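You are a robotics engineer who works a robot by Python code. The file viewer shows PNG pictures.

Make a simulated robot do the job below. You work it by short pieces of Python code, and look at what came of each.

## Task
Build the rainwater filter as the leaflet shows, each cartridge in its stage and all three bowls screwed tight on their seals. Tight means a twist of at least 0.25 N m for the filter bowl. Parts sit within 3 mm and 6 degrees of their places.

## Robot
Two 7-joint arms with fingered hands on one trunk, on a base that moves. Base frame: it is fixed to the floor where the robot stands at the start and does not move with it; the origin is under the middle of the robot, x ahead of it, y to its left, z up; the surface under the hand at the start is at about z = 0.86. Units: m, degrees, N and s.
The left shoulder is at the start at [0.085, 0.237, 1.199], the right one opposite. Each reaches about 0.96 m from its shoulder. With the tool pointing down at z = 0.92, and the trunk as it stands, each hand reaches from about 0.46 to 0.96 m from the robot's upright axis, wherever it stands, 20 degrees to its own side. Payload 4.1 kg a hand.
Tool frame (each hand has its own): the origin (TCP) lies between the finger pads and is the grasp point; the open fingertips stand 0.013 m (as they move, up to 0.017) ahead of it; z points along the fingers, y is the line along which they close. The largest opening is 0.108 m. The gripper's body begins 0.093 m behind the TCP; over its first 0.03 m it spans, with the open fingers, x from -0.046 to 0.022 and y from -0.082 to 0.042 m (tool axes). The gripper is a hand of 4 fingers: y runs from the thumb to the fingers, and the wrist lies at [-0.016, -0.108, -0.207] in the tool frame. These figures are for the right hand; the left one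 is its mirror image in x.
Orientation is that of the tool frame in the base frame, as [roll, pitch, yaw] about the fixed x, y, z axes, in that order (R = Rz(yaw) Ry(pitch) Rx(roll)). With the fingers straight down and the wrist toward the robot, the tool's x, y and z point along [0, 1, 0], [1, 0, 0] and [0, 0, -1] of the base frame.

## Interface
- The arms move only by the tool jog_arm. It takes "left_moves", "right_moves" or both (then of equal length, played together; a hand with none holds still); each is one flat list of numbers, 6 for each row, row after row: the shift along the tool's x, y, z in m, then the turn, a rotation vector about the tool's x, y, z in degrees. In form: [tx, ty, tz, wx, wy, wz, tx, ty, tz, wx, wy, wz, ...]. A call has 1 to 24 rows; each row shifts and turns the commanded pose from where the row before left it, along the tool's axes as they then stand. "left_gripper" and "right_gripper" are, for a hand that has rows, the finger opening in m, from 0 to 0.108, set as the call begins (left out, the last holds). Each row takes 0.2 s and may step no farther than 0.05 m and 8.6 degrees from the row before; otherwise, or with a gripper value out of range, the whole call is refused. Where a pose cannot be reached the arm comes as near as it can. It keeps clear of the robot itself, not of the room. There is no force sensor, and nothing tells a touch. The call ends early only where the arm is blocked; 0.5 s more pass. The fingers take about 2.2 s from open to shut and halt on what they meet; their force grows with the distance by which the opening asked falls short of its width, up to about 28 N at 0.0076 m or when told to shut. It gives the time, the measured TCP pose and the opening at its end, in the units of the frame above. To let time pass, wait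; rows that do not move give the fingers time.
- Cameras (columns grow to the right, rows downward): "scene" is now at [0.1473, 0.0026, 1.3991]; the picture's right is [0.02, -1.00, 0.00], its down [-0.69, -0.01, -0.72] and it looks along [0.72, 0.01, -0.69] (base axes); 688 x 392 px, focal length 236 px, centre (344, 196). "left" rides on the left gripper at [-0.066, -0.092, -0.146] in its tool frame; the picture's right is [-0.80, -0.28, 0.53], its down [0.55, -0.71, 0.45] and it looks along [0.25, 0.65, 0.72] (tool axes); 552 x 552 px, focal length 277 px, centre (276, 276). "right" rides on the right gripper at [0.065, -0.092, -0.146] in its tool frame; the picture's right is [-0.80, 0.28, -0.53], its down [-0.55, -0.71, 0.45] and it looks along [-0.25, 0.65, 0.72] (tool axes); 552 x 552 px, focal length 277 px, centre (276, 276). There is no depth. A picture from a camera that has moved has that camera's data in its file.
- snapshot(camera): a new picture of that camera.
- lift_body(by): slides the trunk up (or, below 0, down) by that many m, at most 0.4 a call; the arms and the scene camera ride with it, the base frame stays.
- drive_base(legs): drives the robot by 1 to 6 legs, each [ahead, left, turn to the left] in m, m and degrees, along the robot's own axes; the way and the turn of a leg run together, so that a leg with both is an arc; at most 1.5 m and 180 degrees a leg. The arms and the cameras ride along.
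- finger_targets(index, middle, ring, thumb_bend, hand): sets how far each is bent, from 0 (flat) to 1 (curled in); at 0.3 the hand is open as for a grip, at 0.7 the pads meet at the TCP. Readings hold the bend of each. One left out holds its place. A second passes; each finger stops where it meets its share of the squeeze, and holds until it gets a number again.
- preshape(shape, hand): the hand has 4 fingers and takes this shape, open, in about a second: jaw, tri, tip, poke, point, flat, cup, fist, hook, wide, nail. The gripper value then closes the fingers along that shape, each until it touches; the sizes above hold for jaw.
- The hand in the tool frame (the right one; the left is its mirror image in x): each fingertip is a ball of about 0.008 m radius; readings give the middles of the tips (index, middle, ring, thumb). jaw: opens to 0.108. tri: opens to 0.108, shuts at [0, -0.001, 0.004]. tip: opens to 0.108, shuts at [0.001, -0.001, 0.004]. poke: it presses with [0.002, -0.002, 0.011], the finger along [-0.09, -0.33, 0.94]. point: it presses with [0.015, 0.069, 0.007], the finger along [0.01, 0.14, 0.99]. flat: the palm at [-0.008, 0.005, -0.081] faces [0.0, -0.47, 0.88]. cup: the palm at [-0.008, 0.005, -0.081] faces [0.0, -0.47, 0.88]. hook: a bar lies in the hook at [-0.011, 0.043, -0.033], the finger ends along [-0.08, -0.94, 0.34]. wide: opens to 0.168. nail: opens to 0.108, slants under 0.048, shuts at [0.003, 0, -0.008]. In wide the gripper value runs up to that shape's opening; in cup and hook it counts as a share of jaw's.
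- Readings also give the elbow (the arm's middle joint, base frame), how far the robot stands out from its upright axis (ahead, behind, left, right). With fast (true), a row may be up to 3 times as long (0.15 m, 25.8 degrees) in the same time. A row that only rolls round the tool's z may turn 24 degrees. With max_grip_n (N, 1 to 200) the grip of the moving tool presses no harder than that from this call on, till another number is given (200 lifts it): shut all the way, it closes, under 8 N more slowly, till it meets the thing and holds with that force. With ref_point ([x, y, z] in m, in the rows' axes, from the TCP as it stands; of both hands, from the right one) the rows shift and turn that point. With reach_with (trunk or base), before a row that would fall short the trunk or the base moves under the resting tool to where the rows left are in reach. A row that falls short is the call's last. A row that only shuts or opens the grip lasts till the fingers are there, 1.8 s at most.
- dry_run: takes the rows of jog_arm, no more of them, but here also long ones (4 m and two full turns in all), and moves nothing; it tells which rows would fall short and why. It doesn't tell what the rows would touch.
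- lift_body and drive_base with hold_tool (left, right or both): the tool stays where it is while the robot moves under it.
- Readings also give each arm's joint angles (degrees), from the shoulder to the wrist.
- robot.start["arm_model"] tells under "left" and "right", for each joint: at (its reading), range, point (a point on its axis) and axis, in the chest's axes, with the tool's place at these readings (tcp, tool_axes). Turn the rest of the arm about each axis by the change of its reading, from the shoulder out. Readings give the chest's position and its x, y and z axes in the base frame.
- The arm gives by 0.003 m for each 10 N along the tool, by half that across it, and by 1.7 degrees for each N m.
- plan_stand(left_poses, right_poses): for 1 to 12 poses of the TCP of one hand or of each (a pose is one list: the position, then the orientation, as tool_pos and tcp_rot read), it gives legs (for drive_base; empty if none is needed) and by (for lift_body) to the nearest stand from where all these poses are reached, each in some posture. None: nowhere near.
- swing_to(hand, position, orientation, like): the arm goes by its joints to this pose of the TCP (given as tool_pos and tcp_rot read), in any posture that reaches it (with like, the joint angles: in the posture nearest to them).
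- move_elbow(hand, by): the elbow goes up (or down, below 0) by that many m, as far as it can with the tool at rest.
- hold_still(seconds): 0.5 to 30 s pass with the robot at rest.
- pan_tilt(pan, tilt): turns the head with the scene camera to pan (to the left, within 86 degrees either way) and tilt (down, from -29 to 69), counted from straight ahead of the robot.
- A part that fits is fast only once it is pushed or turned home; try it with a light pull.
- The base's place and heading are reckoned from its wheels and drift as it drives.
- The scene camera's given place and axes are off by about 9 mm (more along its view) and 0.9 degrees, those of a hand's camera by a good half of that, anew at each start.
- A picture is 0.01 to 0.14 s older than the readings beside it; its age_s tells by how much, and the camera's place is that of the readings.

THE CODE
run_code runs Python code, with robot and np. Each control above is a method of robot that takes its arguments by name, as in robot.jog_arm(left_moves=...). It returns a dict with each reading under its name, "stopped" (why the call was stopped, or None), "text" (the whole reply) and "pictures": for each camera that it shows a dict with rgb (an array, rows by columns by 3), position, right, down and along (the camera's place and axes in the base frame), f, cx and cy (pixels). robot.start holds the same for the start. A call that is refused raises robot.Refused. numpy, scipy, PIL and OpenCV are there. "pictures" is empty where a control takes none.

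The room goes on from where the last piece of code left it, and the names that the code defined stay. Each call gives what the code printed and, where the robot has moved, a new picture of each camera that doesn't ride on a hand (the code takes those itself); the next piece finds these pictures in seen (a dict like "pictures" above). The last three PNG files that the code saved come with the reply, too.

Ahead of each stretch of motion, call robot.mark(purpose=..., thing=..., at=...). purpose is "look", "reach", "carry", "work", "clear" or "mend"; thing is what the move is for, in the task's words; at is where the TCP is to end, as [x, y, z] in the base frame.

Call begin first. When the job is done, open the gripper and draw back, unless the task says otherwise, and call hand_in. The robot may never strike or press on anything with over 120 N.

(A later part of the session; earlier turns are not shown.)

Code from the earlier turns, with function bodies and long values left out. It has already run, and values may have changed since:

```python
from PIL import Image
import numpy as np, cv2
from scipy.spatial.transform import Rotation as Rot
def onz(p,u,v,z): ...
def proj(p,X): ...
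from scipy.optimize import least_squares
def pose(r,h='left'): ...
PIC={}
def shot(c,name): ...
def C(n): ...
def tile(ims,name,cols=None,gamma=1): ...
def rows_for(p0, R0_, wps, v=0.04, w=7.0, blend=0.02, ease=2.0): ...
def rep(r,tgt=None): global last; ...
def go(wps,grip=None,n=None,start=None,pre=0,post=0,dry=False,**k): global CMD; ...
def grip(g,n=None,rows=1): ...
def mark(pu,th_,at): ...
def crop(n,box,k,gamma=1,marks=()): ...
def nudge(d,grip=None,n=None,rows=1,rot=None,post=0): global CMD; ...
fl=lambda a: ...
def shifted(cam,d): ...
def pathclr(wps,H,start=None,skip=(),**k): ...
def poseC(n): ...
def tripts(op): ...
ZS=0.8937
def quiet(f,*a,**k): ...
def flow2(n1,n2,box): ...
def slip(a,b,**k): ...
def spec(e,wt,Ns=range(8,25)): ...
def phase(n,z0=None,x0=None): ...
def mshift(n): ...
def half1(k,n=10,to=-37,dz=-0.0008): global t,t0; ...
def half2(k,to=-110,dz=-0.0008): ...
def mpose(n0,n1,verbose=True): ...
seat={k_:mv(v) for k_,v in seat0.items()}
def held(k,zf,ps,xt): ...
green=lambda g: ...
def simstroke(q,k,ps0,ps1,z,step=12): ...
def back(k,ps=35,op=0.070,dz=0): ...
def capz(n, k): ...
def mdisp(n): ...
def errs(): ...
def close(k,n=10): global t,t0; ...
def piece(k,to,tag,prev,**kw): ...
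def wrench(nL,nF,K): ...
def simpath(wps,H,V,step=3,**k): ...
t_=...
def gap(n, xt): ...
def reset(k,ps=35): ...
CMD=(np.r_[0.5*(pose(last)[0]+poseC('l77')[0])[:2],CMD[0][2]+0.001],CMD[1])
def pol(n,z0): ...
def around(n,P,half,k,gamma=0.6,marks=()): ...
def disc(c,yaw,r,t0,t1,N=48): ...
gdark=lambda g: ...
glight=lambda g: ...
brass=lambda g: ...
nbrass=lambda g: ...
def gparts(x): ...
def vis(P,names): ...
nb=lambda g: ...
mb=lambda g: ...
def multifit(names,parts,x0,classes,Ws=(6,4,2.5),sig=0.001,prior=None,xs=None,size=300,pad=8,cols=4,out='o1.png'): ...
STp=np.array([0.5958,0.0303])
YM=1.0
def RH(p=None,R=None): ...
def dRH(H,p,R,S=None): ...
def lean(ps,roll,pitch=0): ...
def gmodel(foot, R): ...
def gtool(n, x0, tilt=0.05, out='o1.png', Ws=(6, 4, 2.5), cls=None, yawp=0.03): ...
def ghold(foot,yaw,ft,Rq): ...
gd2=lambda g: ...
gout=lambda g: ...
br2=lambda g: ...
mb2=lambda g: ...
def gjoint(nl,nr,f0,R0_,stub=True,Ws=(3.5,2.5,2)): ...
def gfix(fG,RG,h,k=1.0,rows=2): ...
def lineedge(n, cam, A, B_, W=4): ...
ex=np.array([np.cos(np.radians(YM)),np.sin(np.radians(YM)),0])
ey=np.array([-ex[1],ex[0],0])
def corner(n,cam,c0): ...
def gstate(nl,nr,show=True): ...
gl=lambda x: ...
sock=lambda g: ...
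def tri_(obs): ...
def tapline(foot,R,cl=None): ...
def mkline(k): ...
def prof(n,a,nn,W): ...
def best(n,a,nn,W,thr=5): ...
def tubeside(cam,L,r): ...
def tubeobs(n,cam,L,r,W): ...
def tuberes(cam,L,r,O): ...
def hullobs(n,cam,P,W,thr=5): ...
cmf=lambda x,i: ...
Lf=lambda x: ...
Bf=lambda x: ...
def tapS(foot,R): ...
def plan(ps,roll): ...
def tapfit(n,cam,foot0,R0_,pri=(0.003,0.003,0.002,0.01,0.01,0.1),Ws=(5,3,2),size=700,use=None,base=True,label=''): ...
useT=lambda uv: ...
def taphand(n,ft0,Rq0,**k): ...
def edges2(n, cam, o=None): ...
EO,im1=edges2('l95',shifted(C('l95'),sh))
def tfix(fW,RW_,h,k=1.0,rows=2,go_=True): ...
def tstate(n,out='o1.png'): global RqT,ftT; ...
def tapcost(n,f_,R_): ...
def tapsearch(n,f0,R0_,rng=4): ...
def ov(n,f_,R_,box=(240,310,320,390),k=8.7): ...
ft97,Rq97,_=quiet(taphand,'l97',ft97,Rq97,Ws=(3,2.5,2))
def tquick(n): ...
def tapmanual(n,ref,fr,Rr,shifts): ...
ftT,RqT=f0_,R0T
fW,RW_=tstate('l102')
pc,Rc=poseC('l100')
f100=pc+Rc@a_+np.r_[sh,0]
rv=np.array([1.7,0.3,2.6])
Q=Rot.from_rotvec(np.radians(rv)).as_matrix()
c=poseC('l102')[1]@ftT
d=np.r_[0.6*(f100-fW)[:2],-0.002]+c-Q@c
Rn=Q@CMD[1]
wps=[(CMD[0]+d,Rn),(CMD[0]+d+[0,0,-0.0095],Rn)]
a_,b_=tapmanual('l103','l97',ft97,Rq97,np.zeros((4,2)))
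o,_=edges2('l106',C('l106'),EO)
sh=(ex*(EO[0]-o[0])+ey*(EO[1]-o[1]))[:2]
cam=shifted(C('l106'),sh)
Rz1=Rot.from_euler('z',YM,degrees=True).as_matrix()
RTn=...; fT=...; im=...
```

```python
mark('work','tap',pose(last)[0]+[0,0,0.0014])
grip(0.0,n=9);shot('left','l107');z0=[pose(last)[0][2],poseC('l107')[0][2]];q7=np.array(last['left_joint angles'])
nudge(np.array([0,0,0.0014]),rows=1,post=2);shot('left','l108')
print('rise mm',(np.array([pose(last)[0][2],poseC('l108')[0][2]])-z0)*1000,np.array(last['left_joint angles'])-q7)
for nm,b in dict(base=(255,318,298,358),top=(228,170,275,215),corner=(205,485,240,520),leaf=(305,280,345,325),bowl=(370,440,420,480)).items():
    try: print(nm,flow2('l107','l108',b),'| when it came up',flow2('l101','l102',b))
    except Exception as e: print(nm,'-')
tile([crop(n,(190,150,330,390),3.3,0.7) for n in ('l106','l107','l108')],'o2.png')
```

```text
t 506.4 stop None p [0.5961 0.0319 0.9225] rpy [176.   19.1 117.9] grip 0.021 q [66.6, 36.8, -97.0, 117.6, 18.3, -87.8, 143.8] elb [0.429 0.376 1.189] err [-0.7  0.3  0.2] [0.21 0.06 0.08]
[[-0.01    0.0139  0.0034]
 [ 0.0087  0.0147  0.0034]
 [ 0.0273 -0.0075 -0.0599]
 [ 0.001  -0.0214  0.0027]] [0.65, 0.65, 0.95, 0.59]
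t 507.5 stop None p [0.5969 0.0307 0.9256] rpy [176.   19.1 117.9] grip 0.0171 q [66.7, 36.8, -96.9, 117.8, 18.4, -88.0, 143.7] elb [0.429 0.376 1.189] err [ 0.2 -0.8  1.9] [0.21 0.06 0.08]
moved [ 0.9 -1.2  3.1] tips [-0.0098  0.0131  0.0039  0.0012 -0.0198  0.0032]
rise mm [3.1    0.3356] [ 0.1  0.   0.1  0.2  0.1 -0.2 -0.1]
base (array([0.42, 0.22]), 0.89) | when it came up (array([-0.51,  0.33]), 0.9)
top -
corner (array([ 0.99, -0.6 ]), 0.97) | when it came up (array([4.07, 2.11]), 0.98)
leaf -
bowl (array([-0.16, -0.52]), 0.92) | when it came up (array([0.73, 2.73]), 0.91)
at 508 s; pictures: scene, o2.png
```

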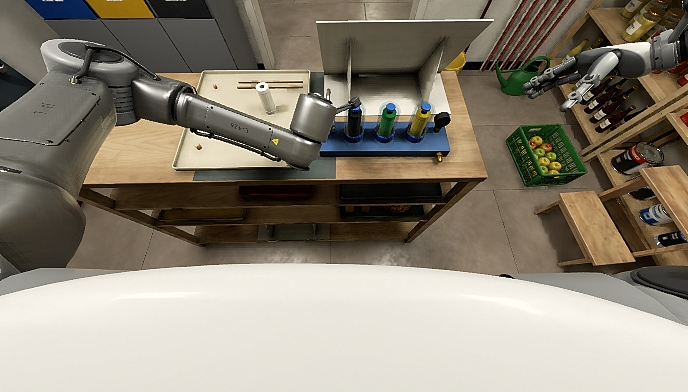

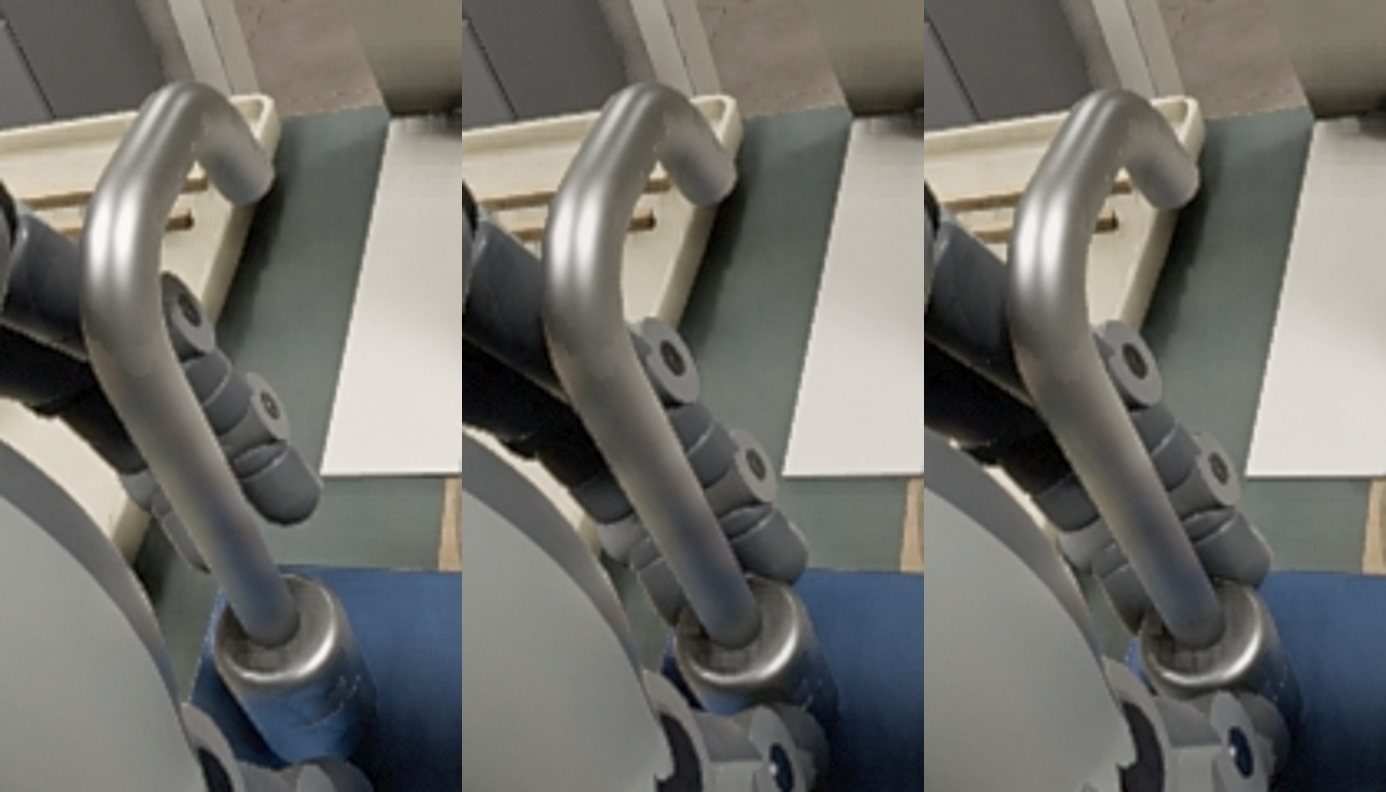

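```python
def cammotion(n0,n1,show=None):
    g0=cv2.cvtColor(PIC[n0]['rgb'],cv2.COLOR_RGB2GRAY);g1=cv2.cvtColor(PIC[n1]['rgb'],cv2.COLOR_RGB2GRAY);cam=C(n0)
    nm=lambda g:np.clip((np.log(g.astype(np.float32)+12)-cv2.GaussianBlur(np.log(g.astype(np.float32)+12),(0,0),10))*110+128,0,255).astype(np.uint8)
    g0,g1=nm(g0),nm(g1);mask=np.zeros((552,552),np.uint8);mask[10:165,10:540]=255;mask[165:335,305:385]=255;mask[440:545,150:330]=255;mask[490:545,330:480]=255
    mask[150:270,210:290]=0
    p=cv2.goodFeaturesToTrack(g0,300,0.02,7,mask=mask,blockSize=7);q,st,_=cv2.calcOpticalFlowPyrLK(g0,g1,p,None,winSize=(15,15),maxLevel=2);b,_,_=cv2.calcOpticalFlowPyrLK(g1,g0,q,None,winSize=(15,15),maxLevel=2)
    ok=(st[:,0]==1)&(np.linalg.norm(b-p,axis=2)[:,0]<0.15);p=p[ok,0]+0.5;q=q[ok,0]+0.5;P=[]
    for u,v in p:
        d=cam['along']+cam['right']*(u-276)/cam['f']+cam['down']*(v-276)/cam['f'];X=cam['position']+d*(ZS-cam['position'][2])/d[2]
        if d[2]<0 and abs((X-np.r_[STp,ZS])@ex+0.02)<0.058 and (X-np.r_[STp,ZS])@ey<0.034: P.append(X);continue
        X=cam['position']+d*(0.86-cam['position'][2])/d[2]
        if d[2]<0 and X[0]<0.87: P.append(X);continue
        P.append(cam['position']+d*2.5 if u<330 else np.full(3,np.nan))
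    P=np.array(P);ok=~np.isnan(P[:,0]);P,p,q=P[ok],p[ok],q[ok]
    def c2(x):
        Q=Rot.from_rotvec(x[3:]).as_matrix();return dict(cam,position=cam['position']+x[:3],right=Q@cam['right'],down=Q@cam['down'],along=Q@cam['along'])
    s=least_squares(lambda x:(proj(c2(x),P)-q).ravel(),np.zeros(6),x_scale=.001,loss='cauchy',f_scale=0.25);x=s.x;sd=np.sqrt(np.diag(np.linalg.inv(s.jac.T@s.jac)))*0.2
    pc,Rc=poseC(n0);tcp=x[:3]+np.cross(x[3:],pc-cam['position'])
    print(n0,n1,'TCP moved mm',(tcp*1000).round(2),'turn',np.degrees(x[3:]).round(2),'sd',(sd[:3]*1000).round(2),len(P),(np.linalg.norm(P-cam['position'],axis=1)<0.5).sum(),np.median(abs(s.fun)).round(2))
    return c2(x)
def tapmove(n0,n1,f0,R0_):
    cam1=cammotion(n0,n1);kw=dict(pri=(0.003,0.003,0.003,0.004,0.004,0.05),Ws=(3,2),use=useT)
    a,Ra,_=quiet(tapfit,n0,C(n0),f0,R0_,**kw);b,Rb,_=quiet(tapfit,n1,cam1,a,Ra,**kw);m=np.array([0,0,0.07]);print('   tap moved mm',((b+Rb@m-a-Ra@m)*1000).round(2))
for n0,n1 in (('l106','l107'),('l107','l108'),('l104','l105'),('l100','l101'),('l101','l102')):
    pc,Rc=poseC(n0)
    if n0 in('l100','l101'): a_,b_=tapmanual(n0,'l97',ft97,Rq97,np.array([(11,-6),(8,-7),(1,-5),(1,-3)] if n0=='l100' else [(12,1),(9,2),(2,1),(3,2)])/3.3)
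    else: o,_=edges2('l106',C('l106'),EO);sh=(ex*(EO[0]-o[0])+ey*(EO[1]-o[1]));p6,R6=poseC('l106');a_,b_=R6.T@(fT-sh-p6),R6.T@RTn
    tapmove(n0,n1,pc+Rc@a_,Rc@b_)
```

```text
l106 l107 TCP moved mm [0.27 0.11 0.09] turn [ 0.   -0.01  0.01] sd [0.07 0.08 0.13] 64 17 0.03
   tap moved mm [ 0.68  0.49 -0.4 ]
l107 l108 TCP moved mm [-0.34 -0.19  1.34] turn [ 0.05  0.03 -0.03] sd [0.07 0.08 0.14] 59 14 0.06
   tap moved mm [-0.41 -0.44  0.38]
l104 l105 TCP moved mm [-0.08  0.02  1.1 ] turn [ 0.18  0.35 -0.02] sd [0.08 0.11 0.2 ] 57 11 0.07
   tap moved mm [ 0.13  0.04 -0.03]
l100 l101 TCP moved mm [0.25 0.16 1.46] turn [0.23 0.33 0.  ] sd [0.07 0.1  0.14] 59 15 0.07
   tap moved mm [-0.03  0.02 -0.  ]
l101 l102 TCP moved mm [0.19 0.71 4.9 ] turn [ 0.02 -0.29 -0.01] sd [0.1  0.13 0.21] 47 9 0.11
   tap moved mm [ 0.76  1.74 -1.1 ]
at 508 s; pictures: none, as the robot has not moved
```

```python
pc,Rc=poseC('l105');tapmove('l105','l106',pc+Rc@(R6.T@(fT-sh-p6)),Rc@R6.T@RTn)
cammotion('l103','l104');cammotion('l99','l100');cammotion('l98','l99');cammotion('l97','l98');cammotion('l101','l105');cammotion('l100','l104');cammotion('l102','l103')
print(CMD[0],last['left_grip_width'])
```

```text
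l105 l106 TCP moved mm [ 0.16  0.14 -0.98] turn [-0.01 -0.11  0.02] sd [0.07 0.08 0.13] 61 15 0.05
   tap moved mm [-0.27 -0.07  0.13]
l103 l104 TCP moved mm [ 0.16  0.15 -0.44] turn [-0.07 -0.07 -0.01] sd [0.08 0.1  0.17] 57 11 0.04
l99 l100 TCP moved mm [ 0.09  0.13 -0.37] turn [-0.07 -0.04 -0.  ] sd [0.06 0.07 0.13] 64 17 0.05
l98 l99 TCP moved mm [-0.57  0.87 -7.58] turn [-0.23 -0.01  0.05] sd [0.08 0.1  0.2 ] 52 12 0.12
l97 l98 TCP moved mm [-0.07 -0.98 -7.03] turn [-0.08  0.18 -0.05] sd [0.09 0.12 0.26] 47 10 0.11
l101 l105 TCP moved mm [ 0.09  0.94 -0.49] turn [1.51 0.24 2.7 ] sd [0.15 0.2  0.36] 33 8 0.2
l100 l104 TCP moved mm [ 0.6   0.28 -0.45] turn [1.57 0.24 2.74] sd [0.15 0.25 0.22] 29 10 0.14
l102 l103 TCP moved mm [ 0.18  7.15 -7.1 ] turn [0.27 0.12 1.23] sd [0.4  0.38 0.79] 32 9 2.9
[0.5967 0.0315 0.9237] 0.0171
at 508 s; pictures: none, as the robot has not moved
```

```python
nudge(np.array([0,0,0.002]),rows=1,post=1);shot('left','l109')
pc,Rc=poseC('l108');tapmove('l108','l109',pc+Rc@(R6.T@(fT-sh-p6))-[0,0,0.001],Rc@R6.T@RTn)
tile([crop(n,(190,150,330,390),3.3,0.7) for n in ('l107','l108','l109')],'o2.png')
```

```text
t 508.4 stop None p [0.5958 0.0319 0.9255] rpy [176.   19.  117.9] grip 0.017 q [66.7, 36.8, -96.8, 117.9, 18.5, -88.1, 143.6] elb [0.429 0.376 1.189] err [-1.   0.3 -0.2] [0.3  0.1  0.08]
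moved [-1.2  1.1 -0.1] tips [-0.0098  0.0131  0.0039  0.0012 -0.0198  0.0032]
l108 l109 TCP moved mm [0.21 0.01 1.04] turn [0.03 0.   0.01] sd [0.07 0.08 0.16] 53 10 0.04
   tap moved mm [ 0.01 -0.04  0.07]
at 508 s; pictures: scene, o2.png
```

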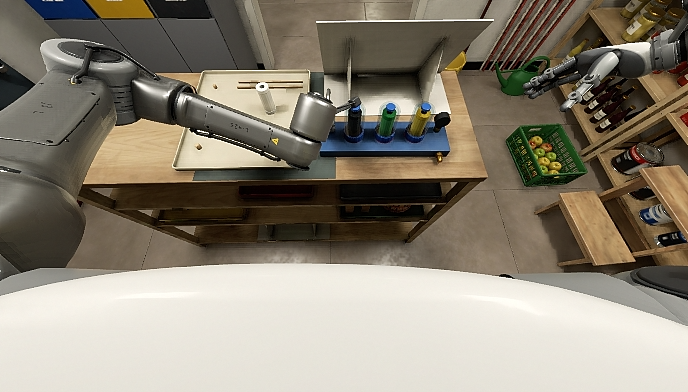

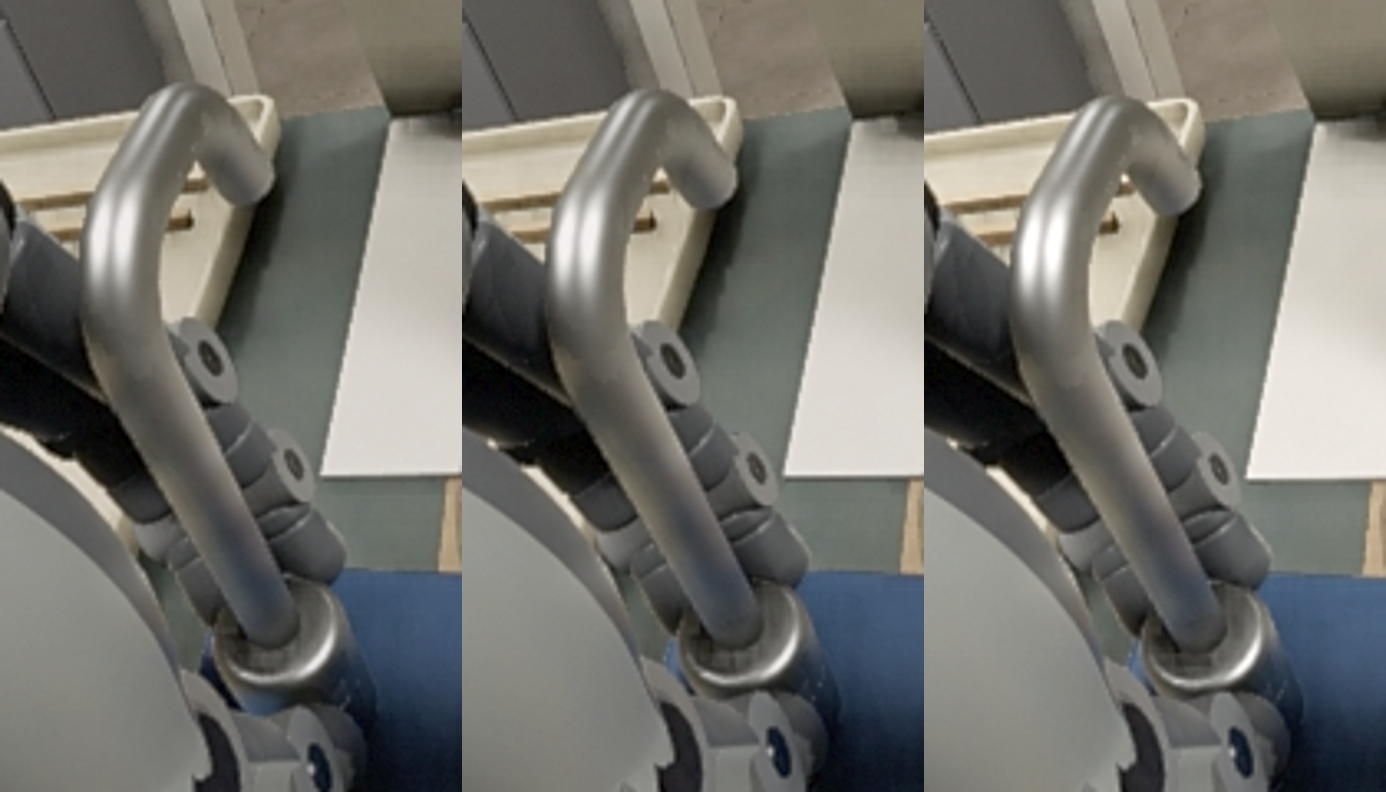

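```python
S_=tapS(np.r_[STp,ZS],Rz1);H=tripts(0.05);p0=CMD[0].copy();pa=pose(last)[0];off=p0-pa
u=np.array([np.cos(np.radians(112)),np.sin(np.radians(112)),0])
wps=[(p0+u*0.028+[0,0,0.03],CMD[1]),(p0+u*0.10+[0,0,0.11],lean(22,-20)),(np.array([0.50,0.20,1.12]),lean(5,-12))];V=[0.02,0.04,0.045]
rows=rows_for(*CMD,wps,v=V);p,R_=CMD;m=[]
for r in rows:
    p=p+R_@r[:3];R_=R_@Rot.from_rotvec(r[3:],degrees=True).as_matrix();m.append(dRH(H,p-off,R_,S_))
print(m,dRH(H,pa,CMD[1],S_),pathclr(wps,H,v=V));assert min(m)>5
mark('clear','tap',wps[-1][0])
t_=robot.dry_run(left_moves=fl(rows))['text'];assert 'every row is in reach' in t_,t_
go(wps,start=CMD,v=V,grip=0.05,pre=4);shot('left','l110');shot('right','r110');shot('scene','s110')
crop('s110',(300,80,470,175),8,0.8).save('o1.png');Image.fromarray(PIC['l110']['rgb']).resize((1104,1104),Image.BICUBIC).save('o2.png');crop('r110',(0,190,280,400),4,0.7).save('o3.png')
```

```text
rows 10 hand (23, 'Cc', array([0.596, 0.033, 0.927])) arm (66, 'Cc', array([0.596, 0.034, 0.929])) q [ 82.  84. -90. 151.  43. -66. 108.]
[9, 14, 27, 41, 61, 87, 120, 157, 185, 194] 6 23
Traceback (most recent call last):
  File "code210", line 9, in <module>
    t_=robot.dry_run(left_moves=fl(rows))['text'];assert 'every row is in reach' in t_,t_
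                                                         ^^^^^^^^^^^^^^^^^^^^^^^^^^^^^
AssertionError: left hand would fall short: row 8, 9, 10 (row 8: joint 3, 4 at its end (1 is at the shoulder); short by 0.005 m and 1.0 degrees; another posture of the arm reaches the last pose; with reach_with the robot looks for a place from which the rows are in reach)
left fingertips at the last pose, as now bent (base frame): [[0.744, 0.019, 1.12], [0.745, 0.001, 1.116], [0.764, -0.032, 1.186], [0.777, 0.01, 1.119]]
at 508 s; pictures: scene
```

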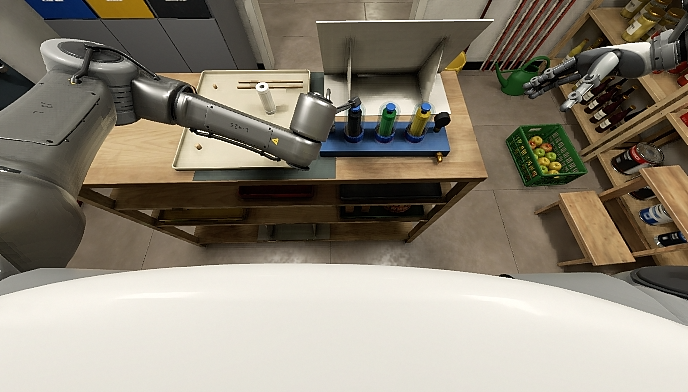

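```python
wps=[(p0+u*0.028+[0,0,0.03],CMD[1]),(p0+u*0.09+[0.005,0,0.10],lean(22,-20)),(np.array([0.58,0.20,1.08]),lean(0,-15))]
rows=rows_for(*CMD,wps,v=V);p,R_=CMD;m=[]
for r in rows:
    p=p+R_@r[:3];R_=R_@Rot.from_rotvec(r[3:],degrees=True).as_matrix();m.append(dRH(H,p-off,R_,S_))
print(m,pathclr(wps,H,v=V));assert min(m)>5
t_=robot.dry_run(left_moves=fl(rows))['text'];assert 'every row is in reach' in t_,t_
mark('clear','tap',wps[-1][0])
go(wps,start=CMD,v=V,grip=0.05,pre=4);shot('left','l110');shot('right','r110');shot('scene','s110')
crop('s110',(300,80,470,175),8,0.8).save('o1.png');Image.fromarray(PIC['l110']['rgb']).resize((1104,1104),Image.BICUBIC).save('o2.png');crop('r110',(0,190,280,400),4,0.7).save('o3.png')
```

```text
rows 10 hand (23, 'Cc', array([0.596, 0.033, 0.927])) arm (66, 'Cc', array([0.596, 0.034, 0.929])) q [ 79.  78. -93. 134.  41. -51. 100.]
[9, 14, 26, 41, 60, 84, 109, 134, 153, 159] 23
t 512.8 stop None p [0.58   0.1986 1.0821] rpy [179.9  14.8  89.9] grip 0.05 q [78.4, 78.1, -92.5, 135.2, 39.7, -51.5, 100.3] elb [0.302 0.554 1.364] err [-0.  -1.4  2.1] [ 0.2  -0.1  -0.07]
at 513 s; pictures: scene, o1.png, o2.png, o3.png
```

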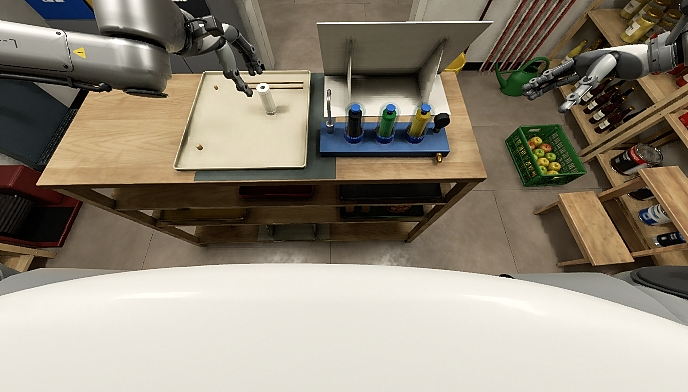

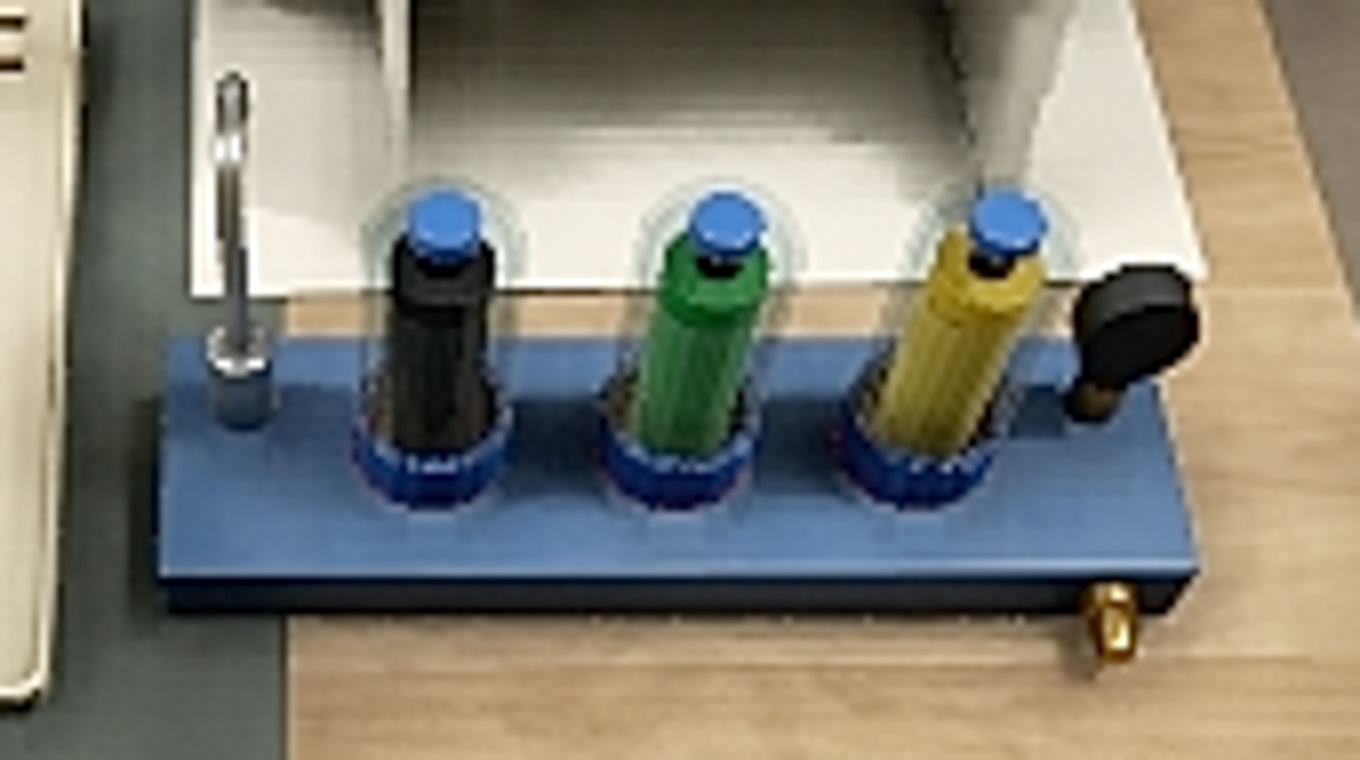

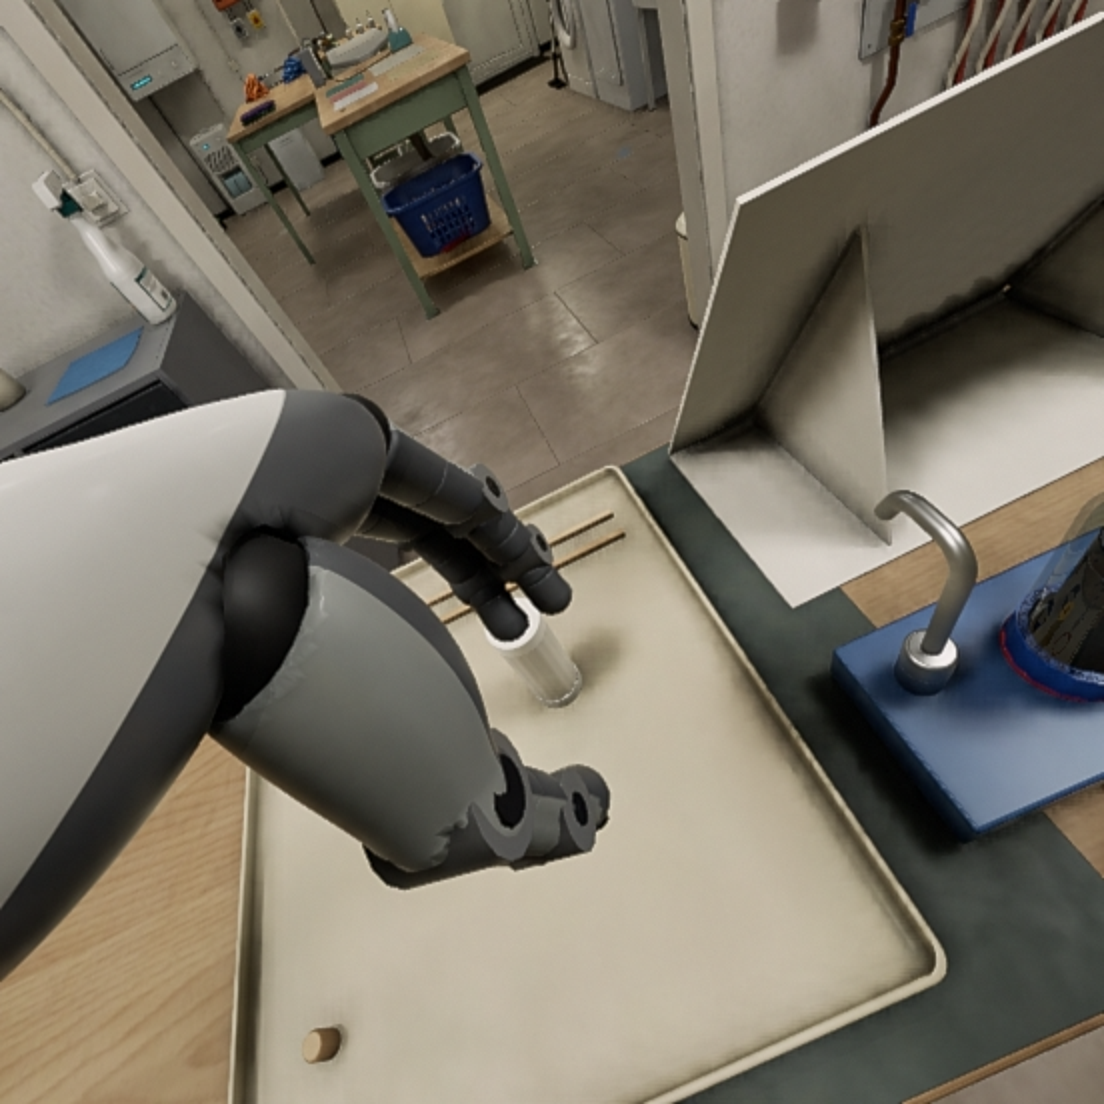

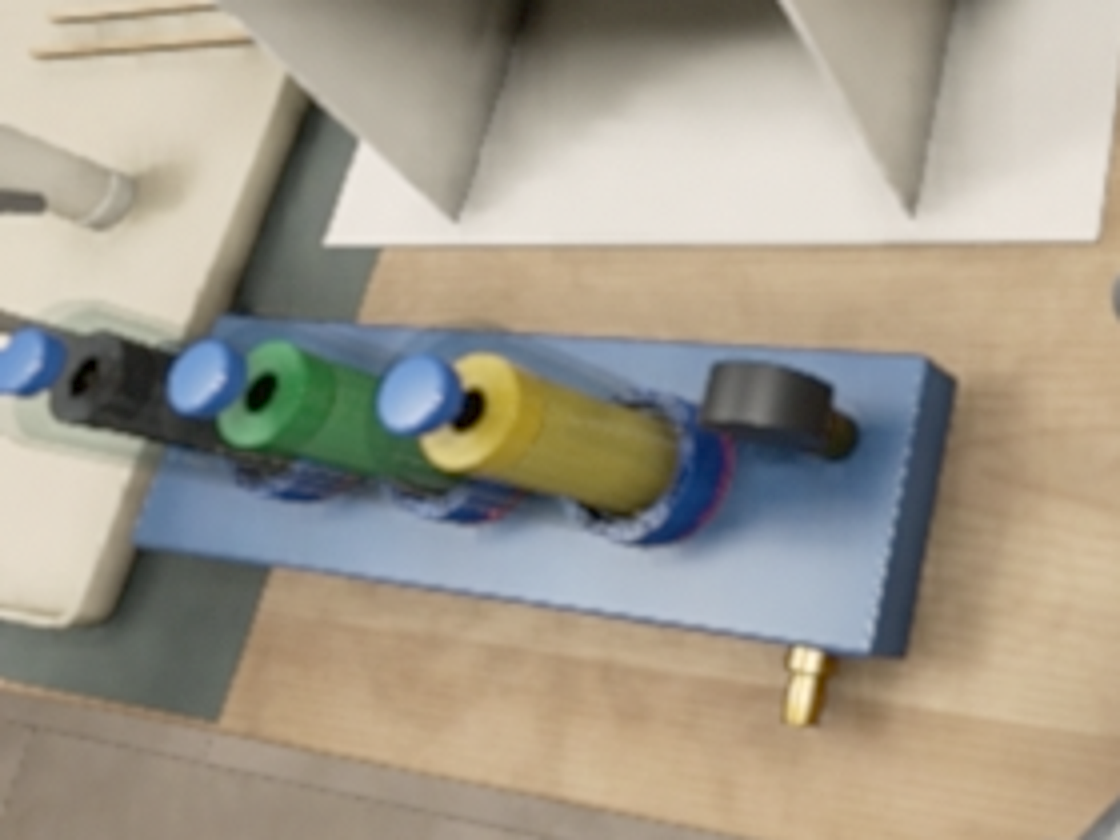

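```python
cam=C('l110');fF,RF,im=tapfit('l110',cam,np.r_[STp,ZS],Rz1,pri=(0.003,0.003,0.002,0.02,0.02,0.1),Ws=(5,3,2),size=600);print('tap',((fF-np.r_[STp,ZS])*1000).round(1),Rot.from_matrix(RF).as_euler('xyz',degrees=True).round(1))
# heading of the manifold's front edge in the same picture
S0_=np.r_[STp,ZS];e=lineedge('l110',cam,S0_+ex*0.034-ey*0.02,S0_+ex*0.034-ey*0.05,W=5);e=np.vstack([e,lineedge('l110',cam,S0_+ex*0.034+ey*0.026,S0_+ex*0.034+ey*0.012,W=5)]);P=np.array([np.ravel(onz(cam,*q,ZS)) for q in e]);print('front normal',-np.degrees(np.arctan(np.polyfit(P[:,1],P[:,0],1)[0])).round(1))
print('gauge since release',flow2('r92','r110',(176,278,216,306)),'manifold',flow2('r92','r110',(218,268,245,292)));mpose('r18','r110')
a=PIC['s110']['rgb'].astype(np.float32);w=np.clip((a[...,2]-a[...,0]-45)/25,0,1);yy,xx=np.mgrid[:392,:688];cs=[]
for q in ((355.5,107.7),(391,107.7),(426,107.7)):
    q=np.array(q)
    for it in range(4): m=w*(np.hypot(xx+.5-q[0],yy+.5-q[1])<6.5);q=np.array([(m*(xx+.5)).sum(),(m*(yy+.5)).sum()])/m.sum()
    cs.append(q)
print('caps px',np.round(cs,2).tolist(),'expected for equal heights',np.round(proj(C('s110'),np.array([[*seat[k_],1.008] for k_ in (3,2,1)])),2).tolist())
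tile([im,crop('s7',(150,55,330,190),3.33,0.8)],'o1.png')
```

```text
l110 foot [0.5958 0.0298 0.8904] turn [ 0.4  0.5 -1. ] 130 47 0.14 sd [0.2 0.3 0.7] [0.2 0.2 0.3]
tap [-0.  -0.5 -3.3] [0.4 0.5 0. ]
front normal 3.3
gauge since release (array([-0.33,  0.03]), 0.98) manifold (array([-0.33, -0.08]), 0.99)
manifold shift mm [-2.36 -1.03] turn -0.71 res 0.33 4
caps px [[355.61, 107.98], [390.78, 107.9], [426.11, 107.71]] expected for equal heights [[356.87, 107.48], [391.79, 107.73], [427.11, 108.06]]
at 513 s; pictures: o1.png
```

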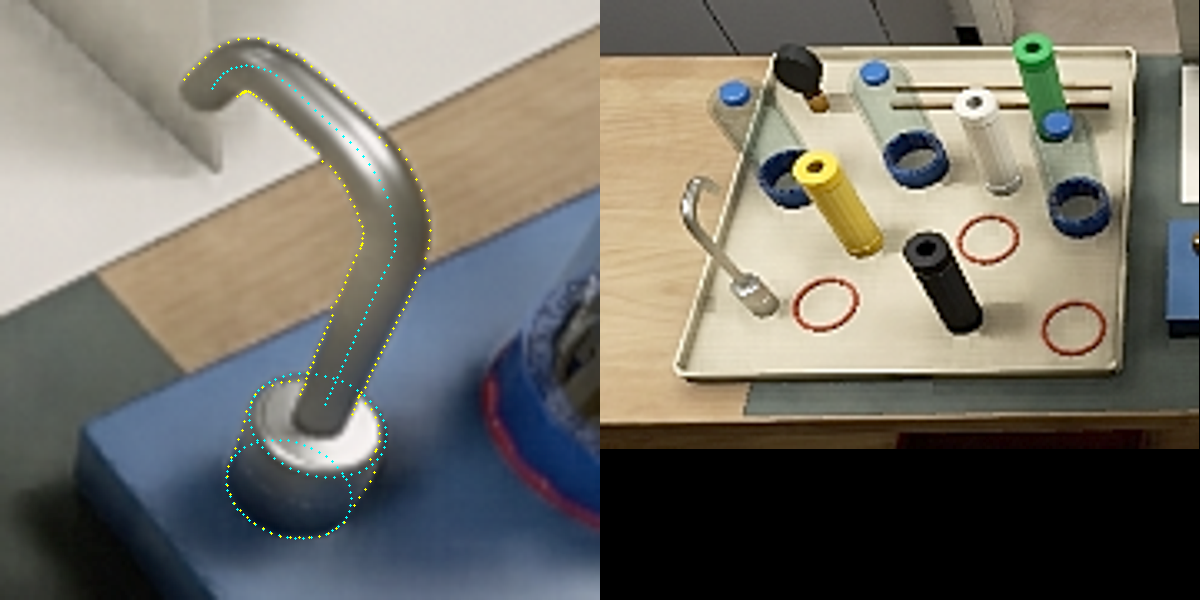

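Request:
hand_in()

```text
Handed in.
```

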